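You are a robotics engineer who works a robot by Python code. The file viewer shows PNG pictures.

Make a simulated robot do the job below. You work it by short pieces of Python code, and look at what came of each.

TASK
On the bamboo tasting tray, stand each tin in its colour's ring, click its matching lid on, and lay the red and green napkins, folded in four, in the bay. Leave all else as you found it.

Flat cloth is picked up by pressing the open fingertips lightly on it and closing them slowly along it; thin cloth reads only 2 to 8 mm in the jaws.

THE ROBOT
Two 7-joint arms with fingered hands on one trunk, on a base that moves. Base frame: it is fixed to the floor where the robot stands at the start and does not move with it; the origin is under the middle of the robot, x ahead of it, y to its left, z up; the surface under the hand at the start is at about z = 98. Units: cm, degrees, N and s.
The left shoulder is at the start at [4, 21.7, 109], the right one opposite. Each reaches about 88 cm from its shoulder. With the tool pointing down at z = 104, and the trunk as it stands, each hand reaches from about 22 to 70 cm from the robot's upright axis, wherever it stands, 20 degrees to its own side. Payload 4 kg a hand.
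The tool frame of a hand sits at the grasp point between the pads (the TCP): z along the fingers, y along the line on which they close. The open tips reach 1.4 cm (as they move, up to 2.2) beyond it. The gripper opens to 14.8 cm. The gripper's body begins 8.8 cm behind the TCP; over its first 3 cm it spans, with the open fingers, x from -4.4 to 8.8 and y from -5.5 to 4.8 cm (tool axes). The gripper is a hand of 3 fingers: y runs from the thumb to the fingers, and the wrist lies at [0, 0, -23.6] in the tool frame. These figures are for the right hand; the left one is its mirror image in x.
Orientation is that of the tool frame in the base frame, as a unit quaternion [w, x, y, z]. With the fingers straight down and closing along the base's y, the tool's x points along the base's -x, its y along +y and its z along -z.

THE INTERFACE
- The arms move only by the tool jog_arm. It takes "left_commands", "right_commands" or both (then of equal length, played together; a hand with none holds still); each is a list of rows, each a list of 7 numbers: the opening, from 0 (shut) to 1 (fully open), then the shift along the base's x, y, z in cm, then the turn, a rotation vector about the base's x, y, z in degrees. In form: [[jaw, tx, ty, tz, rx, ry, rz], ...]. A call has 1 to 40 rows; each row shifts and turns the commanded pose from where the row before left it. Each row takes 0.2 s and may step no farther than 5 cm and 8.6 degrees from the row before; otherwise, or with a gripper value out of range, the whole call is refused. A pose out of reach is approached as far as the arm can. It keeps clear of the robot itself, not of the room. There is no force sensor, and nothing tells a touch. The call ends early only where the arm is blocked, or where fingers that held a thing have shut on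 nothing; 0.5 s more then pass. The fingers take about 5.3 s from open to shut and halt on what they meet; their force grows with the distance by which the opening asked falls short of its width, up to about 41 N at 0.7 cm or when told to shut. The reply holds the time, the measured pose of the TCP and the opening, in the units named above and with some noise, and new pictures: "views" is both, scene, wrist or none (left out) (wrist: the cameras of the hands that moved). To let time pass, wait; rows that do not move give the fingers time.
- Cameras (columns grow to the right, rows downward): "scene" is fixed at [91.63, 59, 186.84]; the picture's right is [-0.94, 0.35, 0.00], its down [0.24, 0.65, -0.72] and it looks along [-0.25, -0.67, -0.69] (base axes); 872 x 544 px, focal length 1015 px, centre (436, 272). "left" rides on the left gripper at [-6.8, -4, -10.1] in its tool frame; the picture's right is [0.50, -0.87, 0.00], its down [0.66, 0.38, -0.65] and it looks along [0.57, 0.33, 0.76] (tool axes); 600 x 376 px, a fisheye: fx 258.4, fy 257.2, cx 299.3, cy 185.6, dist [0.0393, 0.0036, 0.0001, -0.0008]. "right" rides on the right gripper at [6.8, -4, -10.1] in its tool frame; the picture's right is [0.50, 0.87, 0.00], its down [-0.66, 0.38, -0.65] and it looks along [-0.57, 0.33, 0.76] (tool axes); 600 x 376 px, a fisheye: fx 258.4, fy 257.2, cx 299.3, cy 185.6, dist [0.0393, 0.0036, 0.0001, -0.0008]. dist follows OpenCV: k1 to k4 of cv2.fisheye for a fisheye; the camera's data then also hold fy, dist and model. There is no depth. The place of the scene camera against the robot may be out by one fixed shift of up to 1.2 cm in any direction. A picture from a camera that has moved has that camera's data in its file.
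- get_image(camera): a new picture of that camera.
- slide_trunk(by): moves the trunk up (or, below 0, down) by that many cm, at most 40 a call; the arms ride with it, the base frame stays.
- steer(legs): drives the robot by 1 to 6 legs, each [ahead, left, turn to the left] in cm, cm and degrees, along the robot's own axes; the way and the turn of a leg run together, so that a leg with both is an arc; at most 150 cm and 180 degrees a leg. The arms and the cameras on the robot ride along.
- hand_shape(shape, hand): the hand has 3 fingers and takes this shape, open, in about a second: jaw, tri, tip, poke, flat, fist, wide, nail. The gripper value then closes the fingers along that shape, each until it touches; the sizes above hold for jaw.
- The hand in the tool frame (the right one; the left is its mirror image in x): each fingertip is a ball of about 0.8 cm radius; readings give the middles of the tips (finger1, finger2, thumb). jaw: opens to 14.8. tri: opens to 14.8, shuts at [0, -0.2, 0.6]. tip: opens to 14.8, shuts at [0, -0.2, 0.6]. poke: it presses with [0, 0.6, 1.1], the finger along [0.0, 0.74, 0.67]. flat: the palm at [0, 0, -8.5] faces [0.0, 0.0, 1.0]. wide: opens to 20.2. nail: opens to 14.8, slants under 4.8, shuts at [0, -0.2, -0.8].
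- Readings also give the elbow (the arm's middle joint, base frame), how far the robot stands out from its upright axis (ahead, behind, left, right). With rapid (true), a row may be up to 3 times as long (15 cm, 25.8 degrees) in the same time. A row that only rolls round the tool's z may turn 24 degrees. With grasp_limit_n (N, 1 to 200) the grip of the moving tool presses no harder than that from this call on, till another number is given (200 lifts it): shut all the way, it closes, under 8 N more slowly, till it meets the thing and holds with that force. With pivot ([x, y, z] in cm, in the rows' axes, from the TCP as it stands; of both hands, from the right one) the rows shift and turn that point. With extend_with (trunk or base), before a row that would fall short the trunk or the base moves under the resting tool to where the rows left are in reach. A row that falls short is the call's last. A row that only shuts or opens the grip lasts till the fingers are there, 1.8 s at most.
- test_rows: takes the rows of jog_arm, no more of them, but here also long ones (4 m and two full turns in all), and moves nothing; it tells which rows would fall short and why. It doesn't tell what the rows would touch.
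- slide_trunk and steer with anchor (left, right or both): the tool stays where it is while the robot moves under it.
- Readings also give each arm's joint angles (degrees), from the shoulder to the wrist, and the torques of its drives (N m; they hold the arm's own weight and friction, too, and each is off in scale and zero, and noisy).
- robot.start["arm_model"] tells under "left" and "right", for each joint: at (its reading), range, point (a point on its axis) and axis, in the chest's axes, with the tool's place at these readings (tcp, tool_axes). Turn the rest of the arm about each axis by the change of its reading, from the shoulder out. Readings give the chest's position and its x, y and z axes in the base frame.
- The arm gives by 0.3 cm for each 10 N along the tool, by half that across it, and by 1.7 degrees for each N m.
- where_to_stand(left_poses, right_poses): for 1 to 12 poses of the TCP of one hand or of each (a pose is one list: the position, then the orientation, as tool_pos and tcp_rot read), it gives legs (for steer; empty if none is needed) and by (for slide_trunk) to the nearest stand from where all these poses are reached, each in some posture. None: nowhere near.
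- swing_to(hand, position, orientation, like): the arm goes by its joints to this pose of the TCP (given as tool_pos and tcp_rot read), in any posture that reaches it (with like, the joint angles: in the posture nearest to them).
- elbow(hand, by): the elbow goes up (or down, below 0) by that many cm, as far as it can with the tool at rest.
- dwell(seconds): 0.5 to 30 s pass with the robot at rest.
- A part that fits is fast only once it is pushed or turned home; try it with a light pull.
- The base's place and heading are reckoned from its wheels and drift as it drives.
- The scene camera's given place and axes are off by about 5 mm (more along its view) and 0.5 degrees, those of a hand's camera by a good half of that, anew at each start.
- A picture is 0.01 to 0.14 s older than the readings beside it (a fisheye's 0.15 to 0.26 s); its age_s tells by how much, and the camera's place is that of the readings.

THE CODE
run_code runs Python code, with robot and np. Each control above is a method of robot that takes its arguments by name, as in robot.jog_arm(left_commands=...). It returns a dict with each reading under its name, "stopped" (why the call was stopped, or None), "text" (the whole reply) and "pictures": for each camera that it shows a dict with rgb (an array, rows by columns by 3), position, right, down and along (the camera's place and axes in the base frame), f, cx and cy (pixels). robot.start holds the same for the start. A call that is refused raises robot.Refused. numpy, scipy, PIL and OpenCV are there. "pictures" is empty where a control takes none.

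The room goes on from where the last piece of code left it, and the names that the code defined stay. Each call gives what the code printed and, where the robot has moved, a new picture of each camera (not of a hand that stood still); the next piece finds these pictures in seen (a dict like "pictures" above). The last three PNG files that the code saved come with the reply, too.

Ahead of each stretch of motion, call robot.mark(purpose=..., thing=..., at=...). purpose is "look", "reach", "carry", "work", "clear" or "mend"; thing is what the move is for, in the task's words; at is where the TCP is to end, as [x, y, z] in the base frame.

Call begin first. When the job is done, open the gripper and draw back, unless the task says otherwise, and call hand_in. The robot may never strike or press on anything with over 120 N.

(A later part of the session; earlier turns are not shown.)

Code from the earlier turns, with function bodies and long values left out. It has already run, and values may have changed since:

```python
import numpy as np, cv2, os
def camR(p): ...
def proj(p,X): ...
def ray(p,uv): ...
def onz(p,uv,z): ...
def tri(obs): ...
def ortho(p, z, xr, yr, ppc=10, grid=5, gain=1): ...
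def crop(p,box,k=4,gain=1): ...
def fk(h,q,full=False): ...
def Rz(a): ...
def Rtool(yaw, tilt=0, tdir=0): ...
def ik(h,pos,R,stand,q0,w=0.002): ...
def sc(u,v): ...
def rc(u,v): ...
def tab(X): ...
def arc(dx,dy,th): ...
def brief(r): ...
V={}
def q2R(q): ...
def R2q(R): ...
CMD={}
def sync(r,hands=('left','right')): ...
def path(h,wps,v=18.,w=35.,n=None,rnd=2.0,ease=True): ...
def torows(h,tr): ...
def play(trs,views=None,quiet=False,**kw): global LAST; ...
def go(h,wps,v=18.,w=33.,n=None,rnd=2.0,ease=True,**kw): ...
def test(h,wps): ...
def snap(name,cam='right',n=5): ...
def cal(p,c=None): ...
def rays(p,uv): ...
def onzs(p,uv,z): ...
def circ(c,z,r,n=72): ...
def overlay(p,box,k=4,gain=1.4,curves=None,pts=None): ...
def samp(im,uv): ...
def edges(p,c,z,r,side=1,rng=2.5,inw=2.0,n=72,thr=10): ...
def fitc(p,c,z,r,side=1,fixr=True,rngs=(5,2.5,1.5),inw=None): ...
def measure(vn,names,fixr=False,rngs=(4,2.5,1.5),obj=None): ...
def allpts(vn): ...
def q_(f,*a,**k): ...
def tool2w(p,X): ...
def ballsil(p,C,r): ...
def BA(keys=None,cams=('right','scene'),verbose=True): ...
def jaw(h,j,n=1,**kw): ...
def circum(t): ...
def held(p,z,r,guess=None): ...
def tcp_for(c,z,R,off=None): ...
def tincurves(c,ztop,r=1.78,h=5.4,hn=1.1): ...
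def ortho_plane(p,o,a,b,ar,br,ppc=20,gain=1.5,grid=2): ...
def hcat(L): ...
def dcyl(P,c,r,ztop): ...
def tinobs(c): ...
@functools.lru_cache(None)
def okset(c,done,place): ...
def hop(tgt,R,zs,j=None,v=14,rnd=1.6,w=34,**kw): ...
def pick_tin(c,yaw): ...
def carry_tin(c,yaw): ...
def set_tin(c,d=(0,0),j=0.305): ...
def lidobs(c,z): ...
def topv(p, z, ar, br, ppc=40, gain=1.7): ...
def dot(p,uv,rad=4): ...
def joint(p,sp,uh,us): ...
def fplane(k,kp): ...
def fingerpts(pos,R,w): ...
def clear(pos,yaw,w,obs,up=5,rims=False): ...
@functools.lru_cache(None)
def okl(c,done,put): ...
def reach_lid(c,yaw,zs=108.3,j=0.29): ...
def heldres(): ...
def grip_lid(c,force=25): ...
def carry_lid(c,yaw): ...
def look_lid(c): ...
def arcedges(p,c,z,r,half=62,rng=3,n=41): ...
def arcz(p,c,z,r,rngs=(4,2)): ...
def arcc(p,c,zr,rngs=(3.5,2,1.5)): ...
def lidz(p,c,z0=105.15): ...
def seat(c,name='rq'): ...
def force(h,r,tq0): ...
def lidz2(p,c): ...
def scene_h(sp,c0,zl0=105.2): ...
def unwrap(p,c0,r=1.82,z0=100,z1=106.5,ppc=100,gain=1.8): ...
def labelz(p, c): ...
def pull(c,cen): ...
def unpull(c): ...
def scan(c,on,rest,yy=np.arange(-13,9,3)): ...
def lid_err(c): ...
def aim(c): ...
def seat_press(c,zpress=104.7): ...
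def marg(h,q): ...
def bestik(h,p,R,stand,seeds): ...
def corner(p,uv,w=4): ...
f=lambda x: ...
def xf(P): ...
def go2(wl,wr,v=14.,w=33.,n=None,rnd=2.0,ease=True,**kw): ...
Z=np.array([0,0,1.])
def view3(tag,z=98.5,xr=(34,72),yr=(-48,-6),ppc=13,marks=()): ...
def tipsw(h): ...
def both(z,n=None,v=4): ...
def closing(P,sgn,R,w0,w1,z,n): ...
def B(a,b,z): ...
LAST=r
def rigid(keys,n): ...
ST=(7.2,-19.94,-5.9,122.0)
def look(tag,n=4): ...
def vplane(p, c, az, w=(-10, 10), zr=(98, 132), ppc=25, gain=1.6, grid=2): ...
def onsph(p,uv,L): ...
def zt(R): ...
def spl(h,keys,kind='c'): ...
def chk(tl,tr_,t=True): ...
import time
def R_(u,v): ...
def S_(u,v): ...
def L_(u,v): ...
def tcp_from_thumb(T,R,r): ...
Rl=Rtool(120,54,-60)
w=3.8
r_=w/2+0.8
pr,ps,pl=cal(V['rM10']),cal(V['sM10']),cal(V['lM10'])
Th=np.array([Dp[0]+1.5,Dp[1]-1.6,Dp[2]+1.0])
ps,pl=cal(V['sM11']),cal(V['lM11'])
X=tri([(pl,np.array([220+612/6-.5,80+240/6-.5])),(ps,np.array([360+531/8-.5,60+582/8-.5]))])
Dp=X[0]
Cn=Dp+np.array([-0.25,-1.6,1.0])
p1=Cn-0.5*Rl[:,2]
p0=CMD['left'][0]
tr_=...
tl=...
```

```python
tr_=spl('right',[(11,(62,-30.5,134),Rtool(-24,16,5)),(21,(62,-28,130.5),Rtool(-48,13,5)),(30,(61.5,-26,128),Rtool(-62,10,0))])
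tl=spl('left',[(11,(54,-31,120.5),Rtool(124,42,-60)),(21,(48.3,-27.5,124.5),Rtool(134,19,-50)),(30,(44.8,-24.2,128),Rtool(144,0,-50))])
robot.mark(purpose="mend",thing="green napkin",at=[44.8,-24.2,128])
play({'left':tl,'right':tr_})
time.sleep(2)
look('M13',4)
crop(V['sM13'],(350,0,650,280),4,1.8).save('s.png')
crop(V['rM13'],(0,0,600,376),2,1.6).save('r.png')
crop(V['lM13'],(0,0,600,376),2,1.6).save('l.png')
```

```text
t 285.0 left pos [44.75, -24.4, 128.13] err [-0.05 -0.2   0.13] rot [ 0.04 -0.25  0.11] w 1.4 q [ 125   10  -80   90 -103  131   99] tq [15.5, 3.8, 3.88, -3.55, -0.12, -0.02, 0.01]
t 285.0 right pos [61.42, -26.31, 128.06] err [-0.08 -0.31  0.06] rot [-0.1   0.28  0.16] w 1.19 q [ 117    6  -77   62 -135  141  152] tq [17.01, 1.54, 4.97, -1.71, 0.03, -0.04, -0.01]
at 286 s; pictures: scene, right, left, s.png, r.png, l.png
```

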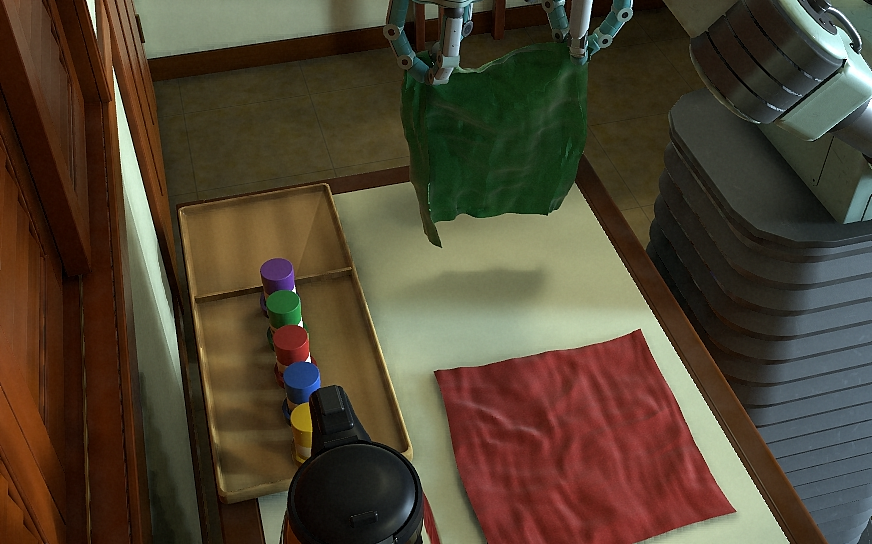

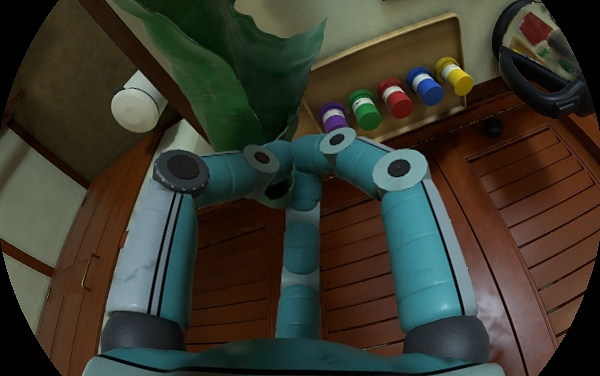

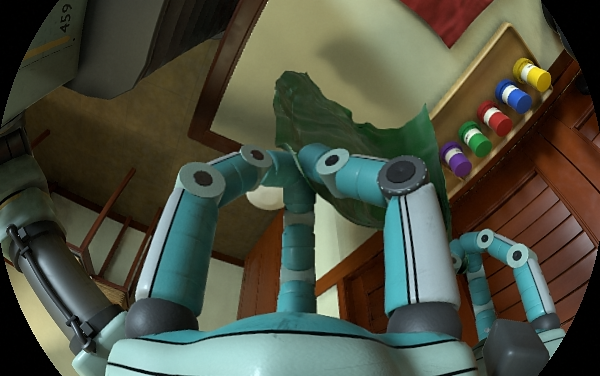

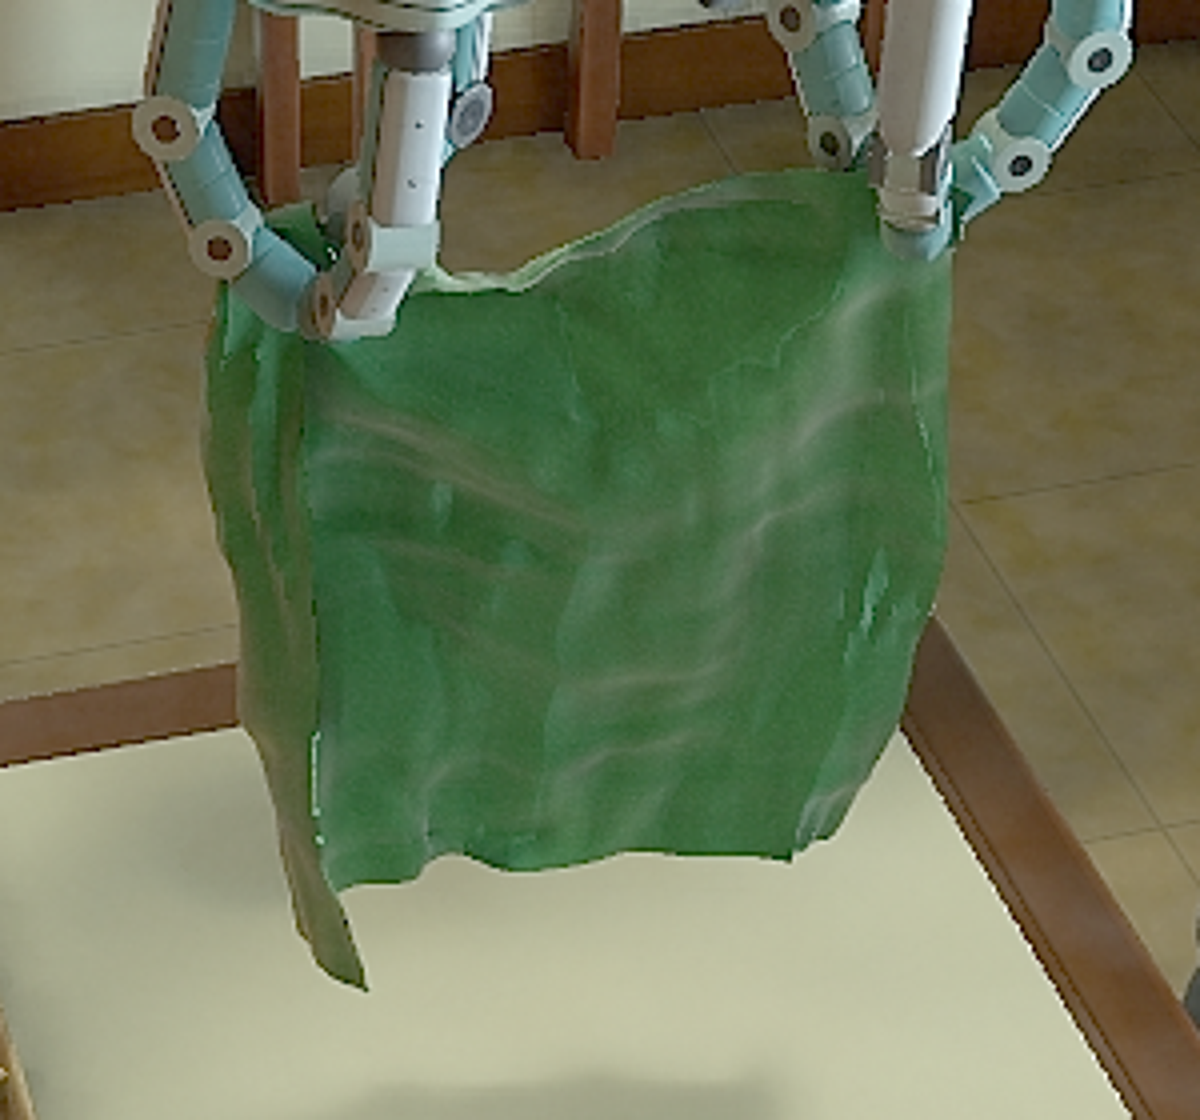

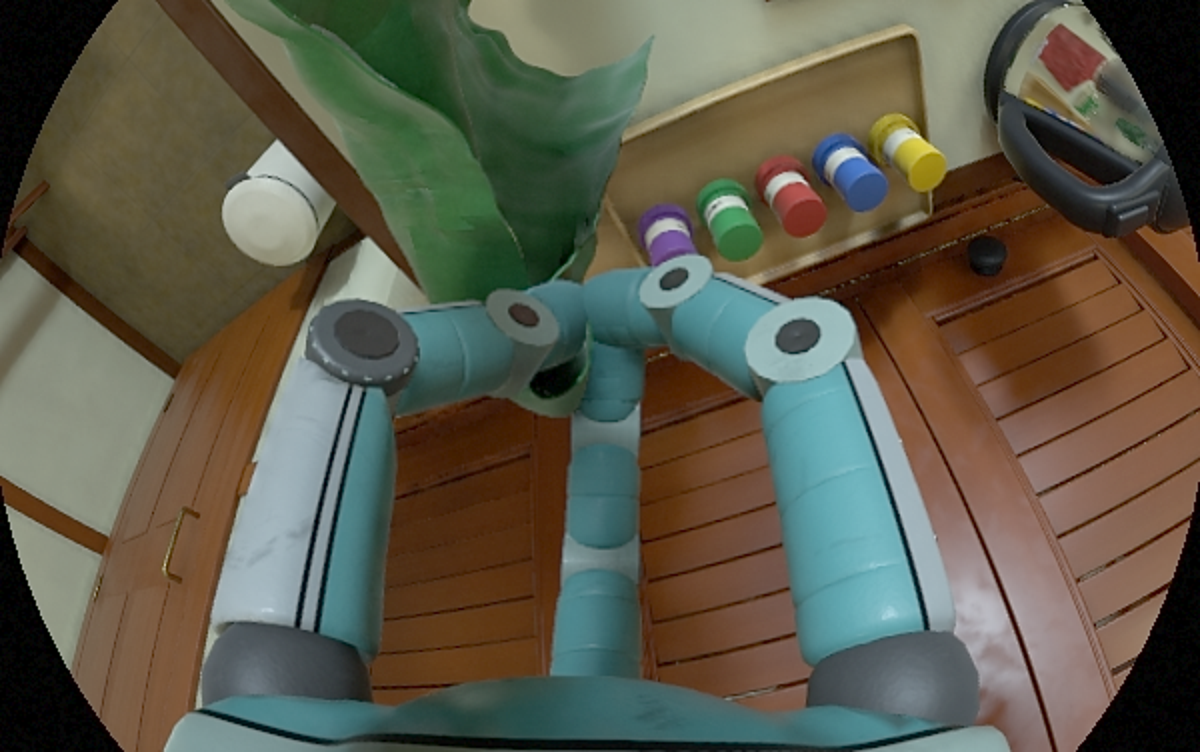

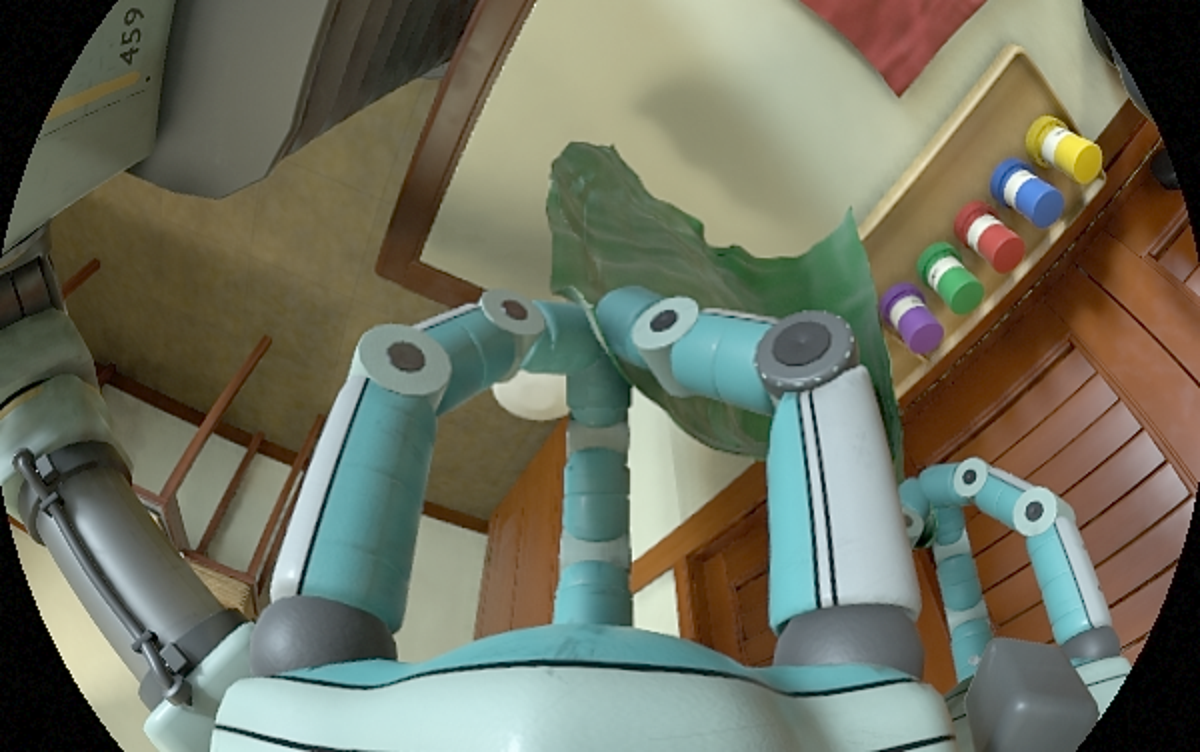

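```python
pr,ps,pl=cal(V['rM13']),cal(V['sM13']),cal(V['lM13'])
def S_(u,v): return np.array([350+u/4-0.5,v/4-0.5])
def H_(u,v): return np.array([u/2-0.5,v/2-0.5])
print('B',tri([(pr,H_(654,36)),(ps,S_(368,992)),(pl,H_(851,206))]))
print('A',tri([(ps,S_(791,862)),(pl,H_(611,145))]))
def match(p1,pts,p2,curve):
    curve=np.array(curve,float);Es=np.vstack([np.linspace(curve[i],curve[i+1],25) for i in range(len(curve)-1)]);out=[]
    for a in pts:
        o=min([tri([(p1,a),(p2,b)]) for b in Es],key=lambda x:x[1][0]);out.append(o[0]);print(o[0].round(1),round(o[1][0],2))
    return np.array(out)
print('hem');hem=match(pl,[H_(*a) for a in [(645,190),(702,228),(710,246),(740,247),(770,258),(812,250)]],ps,[S_(*a) for a in [(791,862),(640,850),(520,870),(455,853),(410,882),(340,890),(300,930)]])
print('top');topc=match(pl,[H_(*a) for a in [(640,392),(680,428),(720,448),(760,456)]],ps,[S_(*a) for a in [(860,168),(750,172),(680,188),(610,228),(520,270),(450,272)]])
crop(V['sM13'],(385,20,480,110),10,2.0).save('s.png')
crop(V['rM13'],(200,100,360,230),6,1.8).save('r.png')
```

```text
B (array([ 61.75, -20.97, 107.87]), [np.float64(0.19441470836039756), np.float64(0.05508061395783019), np.float64(0.1802719722122469)])
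A (array([ 46.22, -25.53, 104.37]), [np.float64(0.08526760136779535), np.float64(0.08526760136778662)])
hem
[ 49.8 -27.6 104.2] 0.02
[ 54.7 -28.3 104.6] 0.0
[ 56.2 -29.5 104.1] 0.0
[ 58.  -28.4 104.8] 0.01
[ 60.4 -28.  105. ] 0.0
[ 61.  -25.1 108.1] 0.01
top
[ 46.2 -25.2 128.7] 0.16
[ 47.6 -25.6 128.9] 0.01
[ 49.  -25.7 129. ] 0.0
[ 50.  -25.3 129.3] 0.0
at 286 s; pictures: s.png, r.png
```

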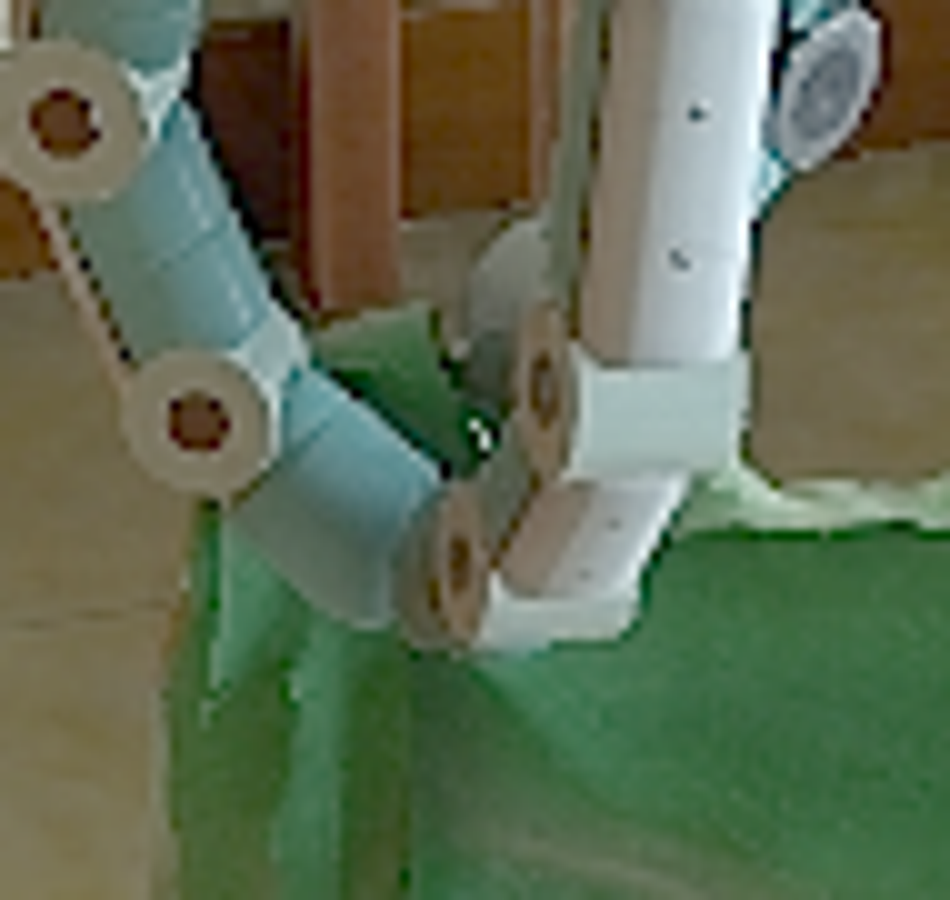

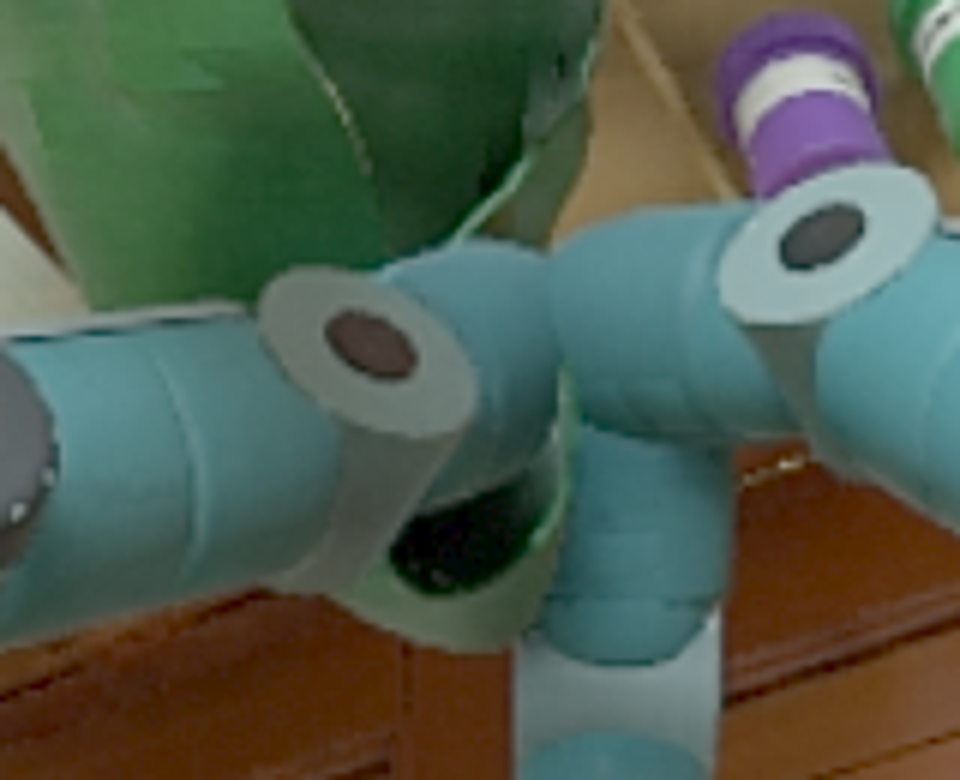

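```python
RL=Rtool(144,0,-50);RR=Rtool(-64,10,0)
tl=spl('left',[(7,(47.5,-20,124.5),RL),(12,(46,-21,120.5),RL),(19,(41.5,-26,116.5),RL),(28,(39,-33,111),RL)],'p')
tr_=spl('right',[(7,(65.3,-22,123),RR),(12,(64,-23,118),RR),(19,(59.6,-28,114.3),RR),(28,(57.3,-35,109.7),RR)],'p')
chk(tl,tr_)
```

```text
gap [16.9 17.1 17.3 17.5 17.8 17.9 18.  18.1 18.1 18.2 18.3 18.3 18.4 18.4 18.4 18.4 18.4 18.4 18.4 18.4 18.4 18.4 18.5 18.5 18.5 18.5 18.5 18.5]
left max step 1.36 0.0 min z 111.0
right max step 1.45 0.4 min z 109.7
every row is in reach
left fingertips at the last pose, as now bent (base frame): [[38.5, -33.4, 111.0], [39.3, -33.7, 110.9], [39.5, -32.5, 110.9]]
right fingertips at the last pose, as now bent (base frame): [[56.9, -34.6, 109.5], [57.6, -35.2, 109.7], [56.6, -35.6, 109.4]]
at 286 s; pictures: scene
```

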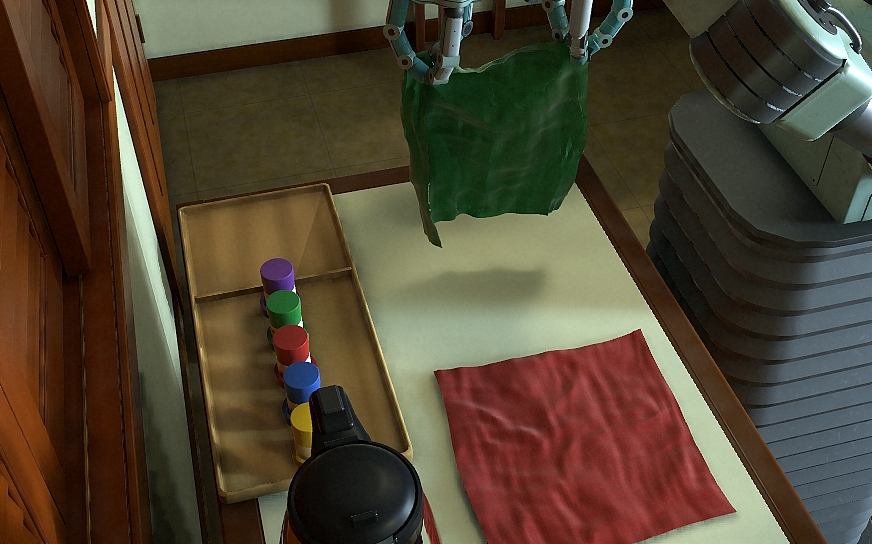

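```python
tl=spl('left',[(7,(47.8,-18.8,124.2),RL),(12,(46,-21.5,120.7),RL),(19,(41.5,-26.8,116.5),RL),(28,(39.2,-33.3,111),RL)],'p')
tr_=spl('right',[(7,(65.0,-20.8,122.8),RR),(12,(63.3,-23.5,118.5),RR),(19,(58.9,-28.8,114.5),RR),(28,(56.8,-35.3,109.7),RR)],'p')
chk(tl,tr_,False)
robot.mark(purpose="work",thing="green napkin",at=[39.2,-33.3,111])
play({'left':tl,'right':tr_})
time.sleep(1)
look('M14',4)
crop(V['sM14'],(380,80,680,340),4,1.8).save('s.png')
view3('M14',98.6,(32,72),(-48,-8),14).save('o.png')
```

```text
gap [16.9 17.  17.1 17.2 17.3 17.4 17.4 17.4 17.5 17.5 17.6 17.6 17.6 17.6 17.6 17.6 17.7 17.7 17.7 17.7 17.7 17.7 17.8 17.8 17.8 17.8 17.8 17.8]
left max step 1.47 0.0 min z 111.0
right max step 1.62 0.4 min z 109.7
t 292.6 left pos [39.17, -33.48, 111.08] err [-0.03 -0.18  0.08] rot [ 0.15 -0.29  0.11] w 1.4 q [ 105   -3  -81  104 -113  116  130] tq [15.68, 3.75, 4.59, -1.44, -0.07, 0.01, 0.02]
t 292.6 right pos [56.67, -35.52, 109.72] err [-0.13 -0.22  0.02] rot [-0.11  0.32  0.15] w 1.19 q [  92   28  -71  104 -143  133  173] tq [17.24, 0.24, 6.24, -1.15, 0.08, -0.03, -0.11]
at 293 s; pictures: scene, right, left, s.png, o.png
```

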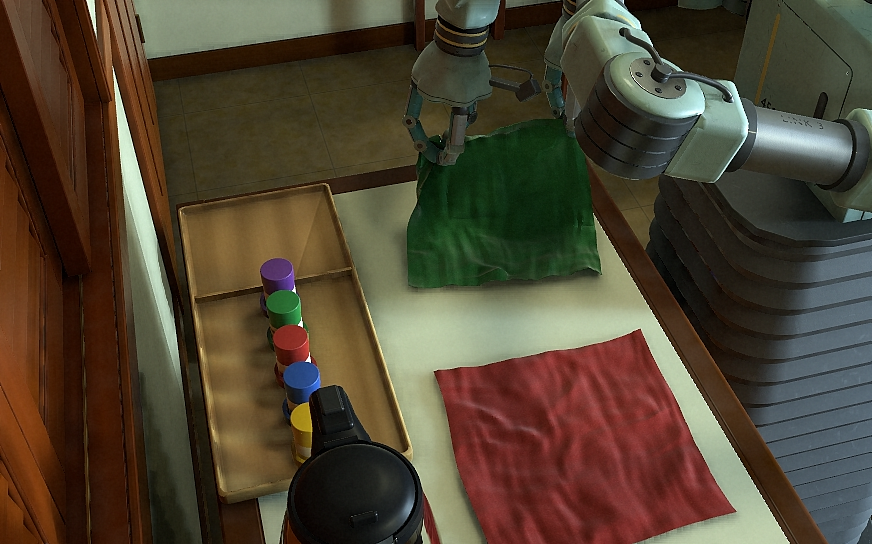

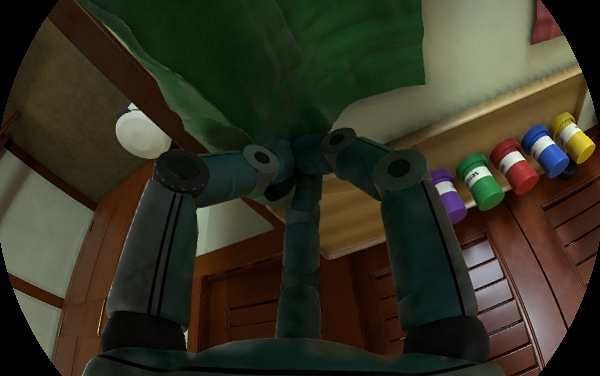

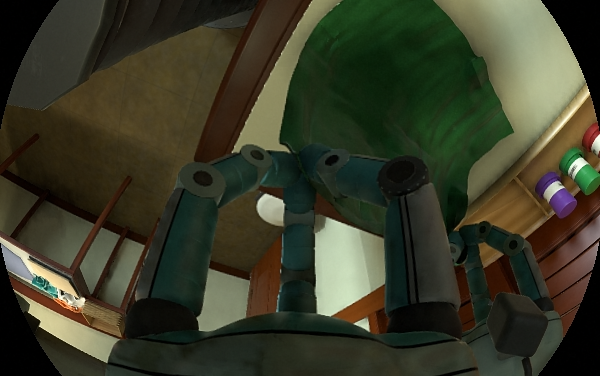

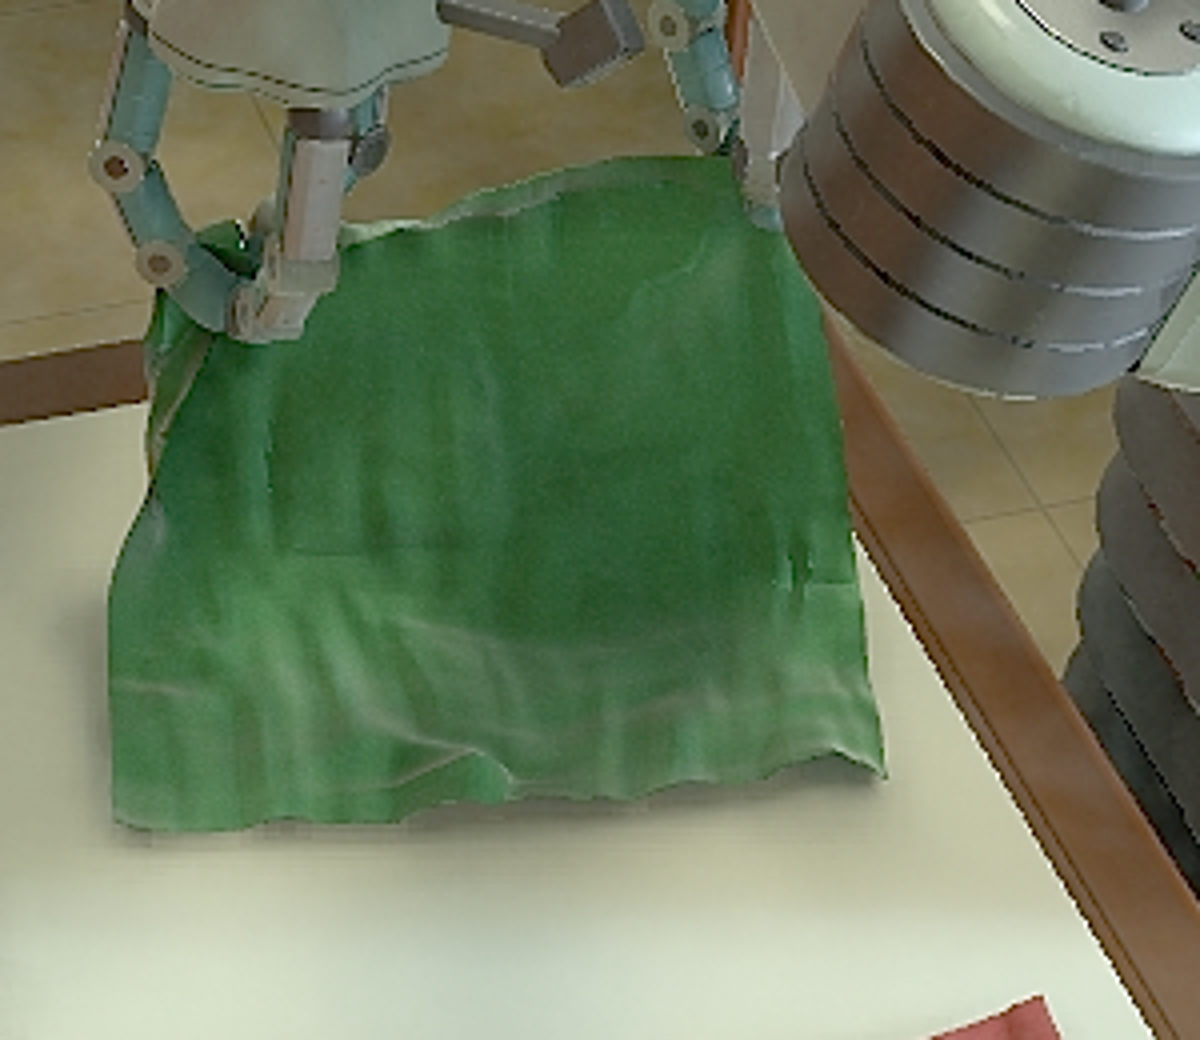

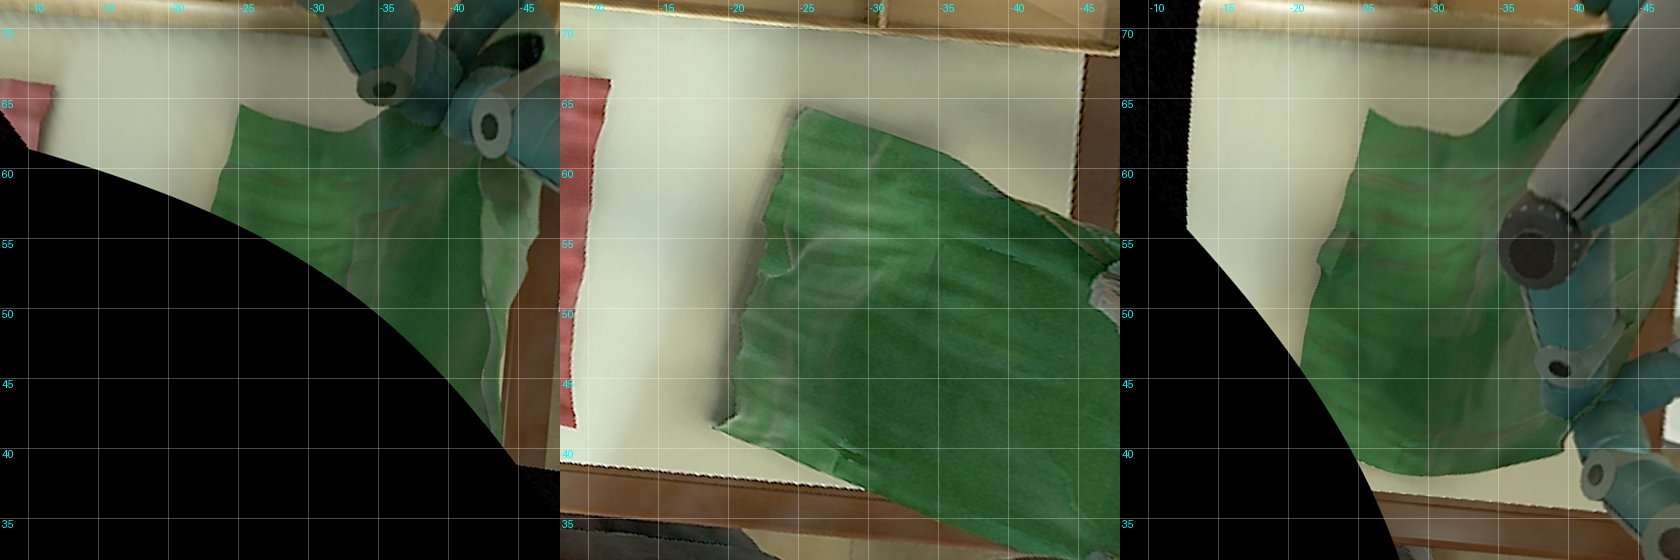

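```python
A_=np.array([41.4,-18.9,0]);B_=np.array([64.4,-25.2,0]);eu=(B_-A_)/np.linalg.norm(B_-A_);ev=np.array([eu[1],-eu[0],0])
def N(u,v,z): return A_+u*eu+v*ev+z*Z
for h in ('left','right'): print(h,(CMD[h][0]-A_)@eu,(CMD[h][0]-A_)@ev)
for R in (Rtool(-64,10,0),Rtool(-55,20,0),Rtool(-45,30,-10),Rtool(-55,35,-10),Rtool(-45,40,-15)):
    print(bestik('right',N(21,2.5,101),R,ST,[LAST['right_joint angles']]),bestik('right',N(20,9,106),R,ST,[LAST['right_joint angles']]))
for R in (Rtool(135,0,0),Rtool(135,25,-105),Rtool(135,35,-105)):
    print(bestik('left',N(1.4,1.4,100.5),R,ST,[LAST['left_joint angles']]))
```

```text
left 1.6823762490371 14.469609882670499
right 19.185463147045173 11.748957563689274
[  78   12  -68   90 -161  133  170] e0.0 m2 elz116 [  84   22  -68  100 -153  136  170] e0.0 m2 elz120
[  78   15  -71   99 -162  126  170] e0.5 m2 elz116 [  83   25  -69  110 -157  130  170] e0.0 m2 elz119
[  84   15  -82  104 -162  120  170] e1.5 m2 elz119 [  88   25  -79  117 -162  127  170] e0.2 m2 elz122
[  82   16  -77  101 -162  121  170] e4.6 m2 elz118 [  85   26  -74  115 -162  128  170] e3.2 m2 elz120
[  88   14  -88  103 -162  119  170] e4.1 m2 elz121 [  92   24  -84  117 -162  125  170] e2.9 m2 elz124
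[  94   18  -91  124 -120  107  122] e0.0 m20 elz125
[  79   35  -77  130 -117   91  117] e0.0 m14 elz117
[  71   40  -71  130 -113   83  113] e0.0 m14 elz113
at 293 s; pictures: none, as the robot has not moved
```

```python
tl=spl('left',[(7,N(1.6,12,107.8),Rtool(140,8,-105)),(13,N(1.5,7,104.8),Rtool(137,17,-105)),(21,N(1.4,1.6,100.7),Rtool(135,25,-105))],'p')
tr_=spl('right',[(7,N(19.4,10.3,106.8),Rtool(-60,9,0)),(13,N(19.8,6.8,104.2),Rtool(-58,8,0)),(21,N(20.2,2.9,101.2),Rtool(-57,8,0))],'p')
chk(tl,tr_)
robot.mark(purpose="work",thing="green napkin",at=tl[-1][0].tolist())
play({'left':tl,'right':tr_})
look('M15',4)
crop(V['sM15'],(380,150,680,340),4,1.8).save('s.png')
view3('M15',98.8,(32,72),(-48,-8),14).save('o.png')
```

```text
gap [17.8 17.8 17.8 17.9 17.9 17.9 18.  18.  18.1 18.1 18.2 18.3 18.4 18.4 18.5 18.6 18.7 18.8 18.8 18.9 18.9]
left max step 1.13 1.7 min z 100.7
right max step 0.82 0.8 min z 101.2
every row is in reach
left fingertips at the last pose, as now bent (base frame): [[41.8, -21.1, 100.8], [42.6, -21.6, 100.8], [42.9, -20.5, 100.3]]
right fingertips at the last pose, as now bent (base frame): [[59.7, -26.7, 101.0], [60.4, -27.1, 101.2], [59.5, -27.6, 101.0]]
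t 298.2 left pos [42.32, -21.02, 100.75] err [-0.01 -0.21  0.05] rot [ 0.3  -0.07  0.11] w 1.4 q [  79   33  -76  130 -118   92  118] tq [15.68, 0.5, 4.15, 0.57, -0.02, -0.29, 0.0]
t 298.2 right pos [60.02, -27.26, 101.31] err [-0.1  -0.23  0.11] rot [-0.01  0.05  0.02] w 1.19 q [  84   15  -75   92 -147  124  172] tq [18.24, 0.57, 6.33, 0.32, 0.08, -0.02, -0.14]
at 298 s; pictures: scene, right, left, s.png, o.png
```

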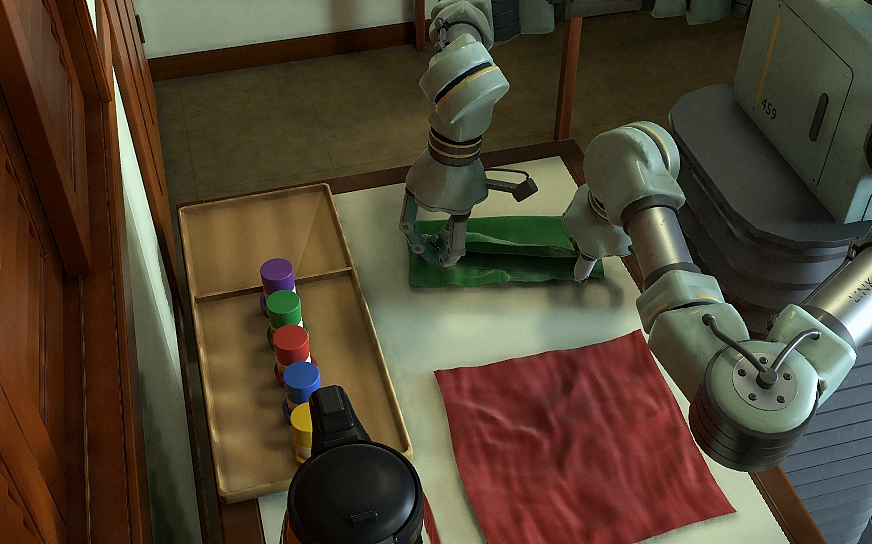

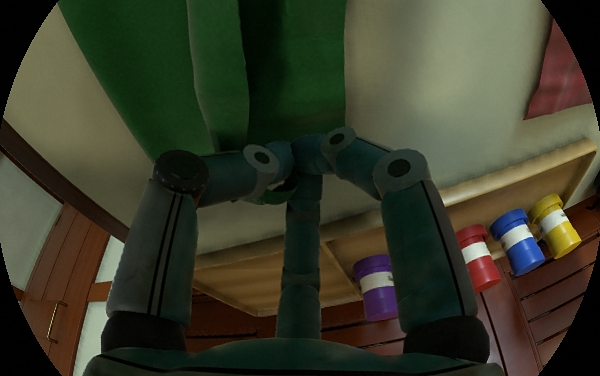

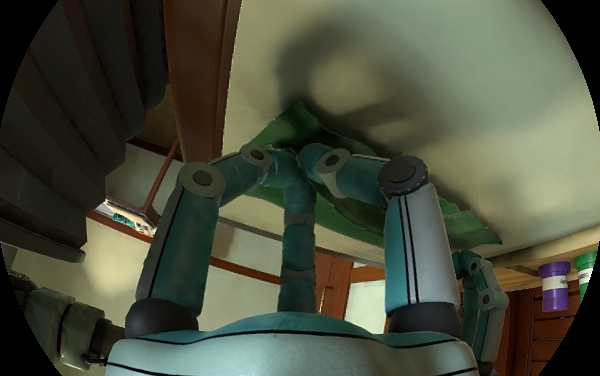

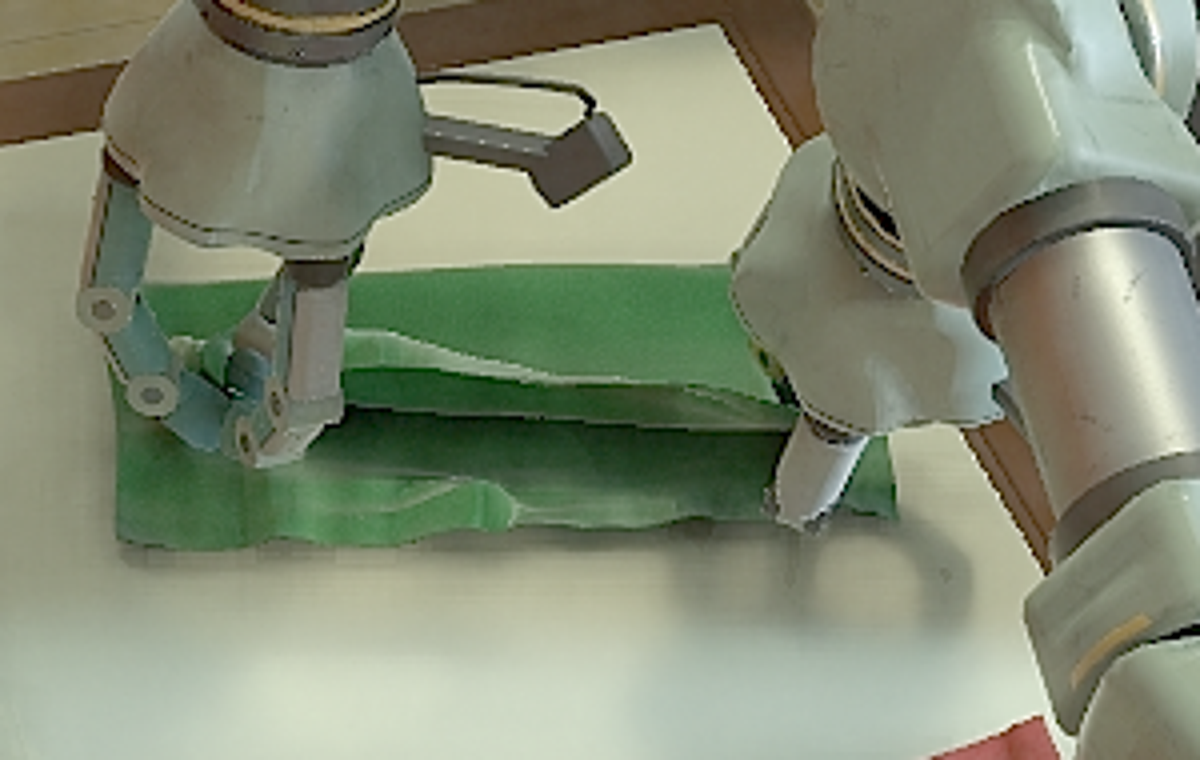

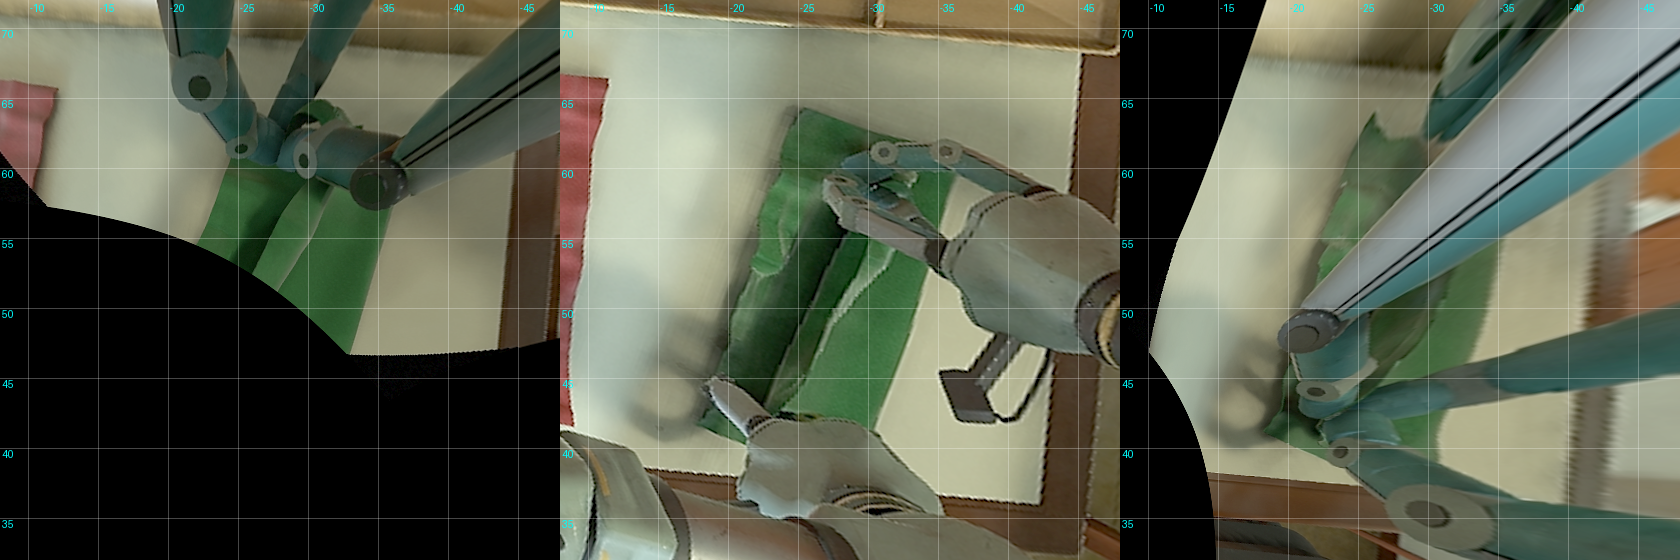

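```python
pr,ps,pl=cal(V['rM15']),cal(V['sM15']),cal(V['lM15'])
def S_(u,v): return np.array([380+u/4-0.5,150+v/4-0.5])
def UV(X): X=np.atleast_2d(X);return np.c_[(X-A_)@eu,(X-A_)@ev,X[:,2]].round(1)
crop(V['rM15'],(40,0,400,220),4,2.4).save('r.png')
crop(V['lM15'],(200,80,520,280),4,2.0).save('l.png')
print(pr['position'],pl['position'])
```

```text
[ 52.05 -23.75 110.47] [ 41.18  -9.94 107.06]
at 298 s; pictures: r.png, l.png
```

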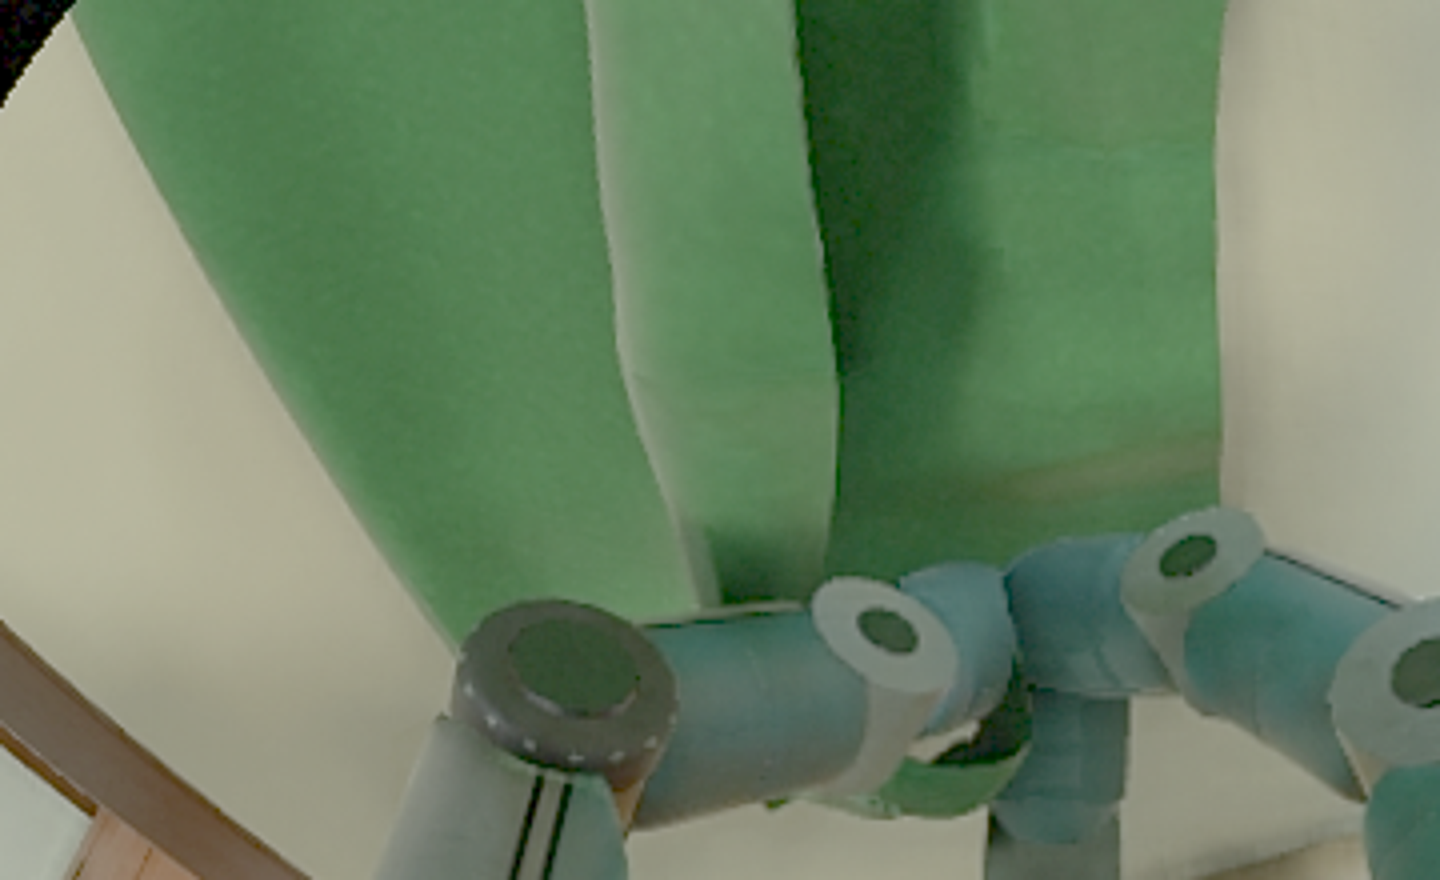

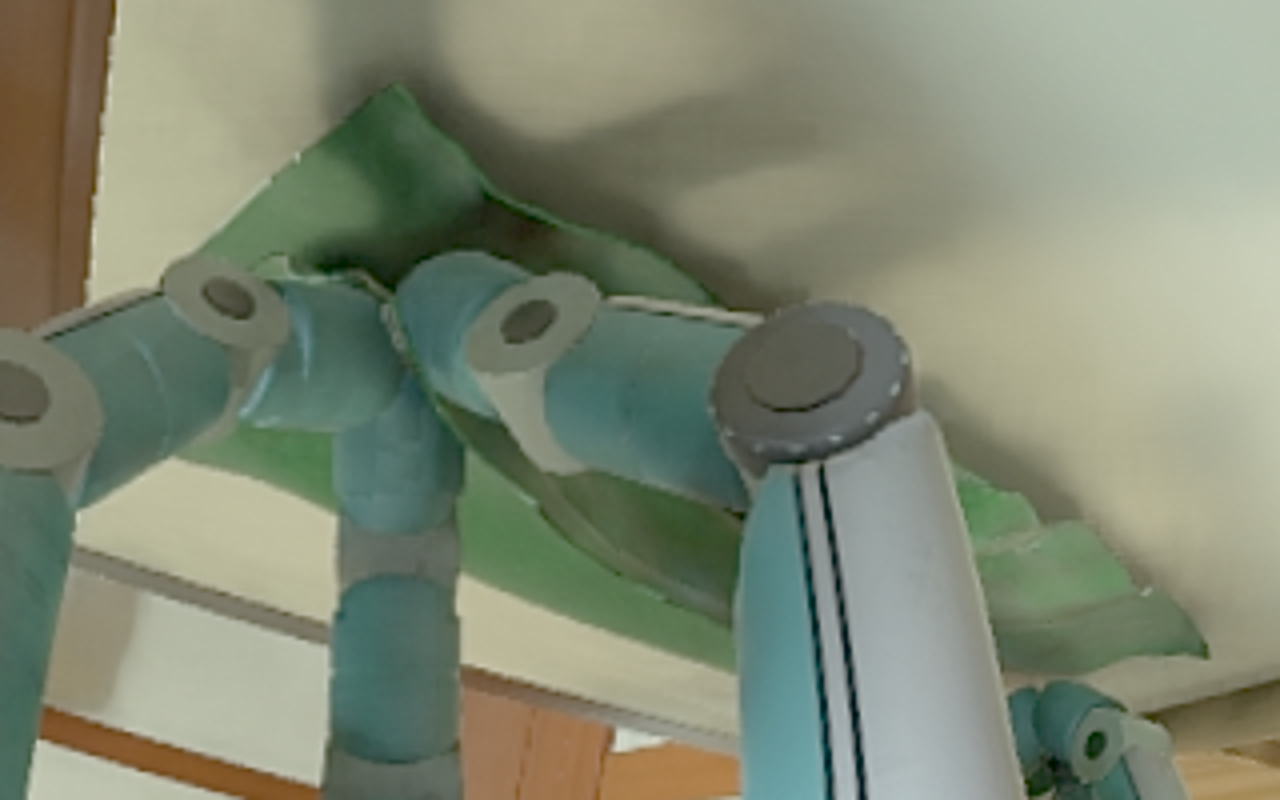

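```python
def R_(u,v): return np.array([40+u/4-0.5,v/4-0.5])
def m2(pts,curve): 
    import io,contextlib
    with contextlib.redirect_stdout(io.StringIO()): X=match(pr,[R_(*a) for a in pts],ps,[S_(*a) for a in curve])
    return UV(X)
print('edge',m2([(585,10),(598,170),(617,350),(660,480)],[(345,328),(390,330),(450,352),(520,370),(600,383),(700,385),(780,402)]))
print('root',m2([(797,10),(810,190),(838,380),(830,530)],[(345,405),(450,412),(560,421),(680,430),(790,433)]))
print('crease',m2([(80,25),(200,260),(330,470),(440,630)],[(140,286),(280,280),(400,270),(520,264),(730,266)]))
print('hem',m2([(1225,10),(1215,170),(1220,400)],[(120,542),(200,550),(390,546),(510,528),(640,528),(700,518)]))
```

```text
edge [[ 11.9   5.5 100.4]
 [ 13.3   5.8 100.8]
 [ 14.9   6.1 101.4]
 [ 16.3   6.1 101.6]]
root [[ 12.5   3.7  99.8]
 [ 14.4   4.1  99.8]
 [ 16.5   4.4  99.9]
 [ 17.    4.2 101. ]]
crease [[ 8.8 13.2 97.5]
 [12.7 13.3 97.6]
 [16.8 13.8 97. ]
 [20.4 13.7 97.1]]
hem [[13.6 -0.5 98.7]
 [15.6 -0.3 98.2]
 [18.9  0.  98.1]]
at 298 s; pictures: none, as the robot has not moved
```

```python
tl=spl('left',[(10,N(1.1,0.9,100.7),Rtool(135,25,-105))],'p')
tr_=spl('right',[(5,N(21.8,2.0,101.2),Rtool(-56,9,0)),(10,N(22.7,0.2,101.0),Rtool(-55,10,0))],'p')
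chk(tl,tr_,False)
try: play({'left':tl,'right':tr_})
except RuntimeError: sync(LAST)
look('M16',4)
crop(V['sM16'],(380,150,680,340),4,1.8).save('s.png')
crop(V['rM16'],(40,0,400,220),3,2.4).save('r.png')
crop(V['lM16'],(200,80,520,280),3,2.0).save('l.png')
```

```text
gap [19.  19.3 19.8 20.2 20.6 20.9 21.2 21.4 21.6 21.7]
left max step 0.11 0.0 min z 100.7
right max step 0.53 0.4 min z 101.0
t 300.4 left pos [42.41, -20.35, 100.79] err [ 0.19 -0.29  0.09] rot [ 0.07 -0.31  0.28] w 1.44 q [  79   34  -76  130 -118   92  118] tq [13.87, 0.97, 3.4, 4.09, 1.41, 0.63, 0.0]
t 300.4 right pos [62.92, -25.25, 101.09] err [-0.32 -0.16  0.09] rot [-0.02  0.72 -0.34] w 1.19 q [  84   10  -76   83 -148  121  168] tq [20.09, 2.18, 6.25, -1.6, -1.78, -1.38, -0.29]
at 300 s; pictures: scene, right, left, s.png, r.png, l.png
```

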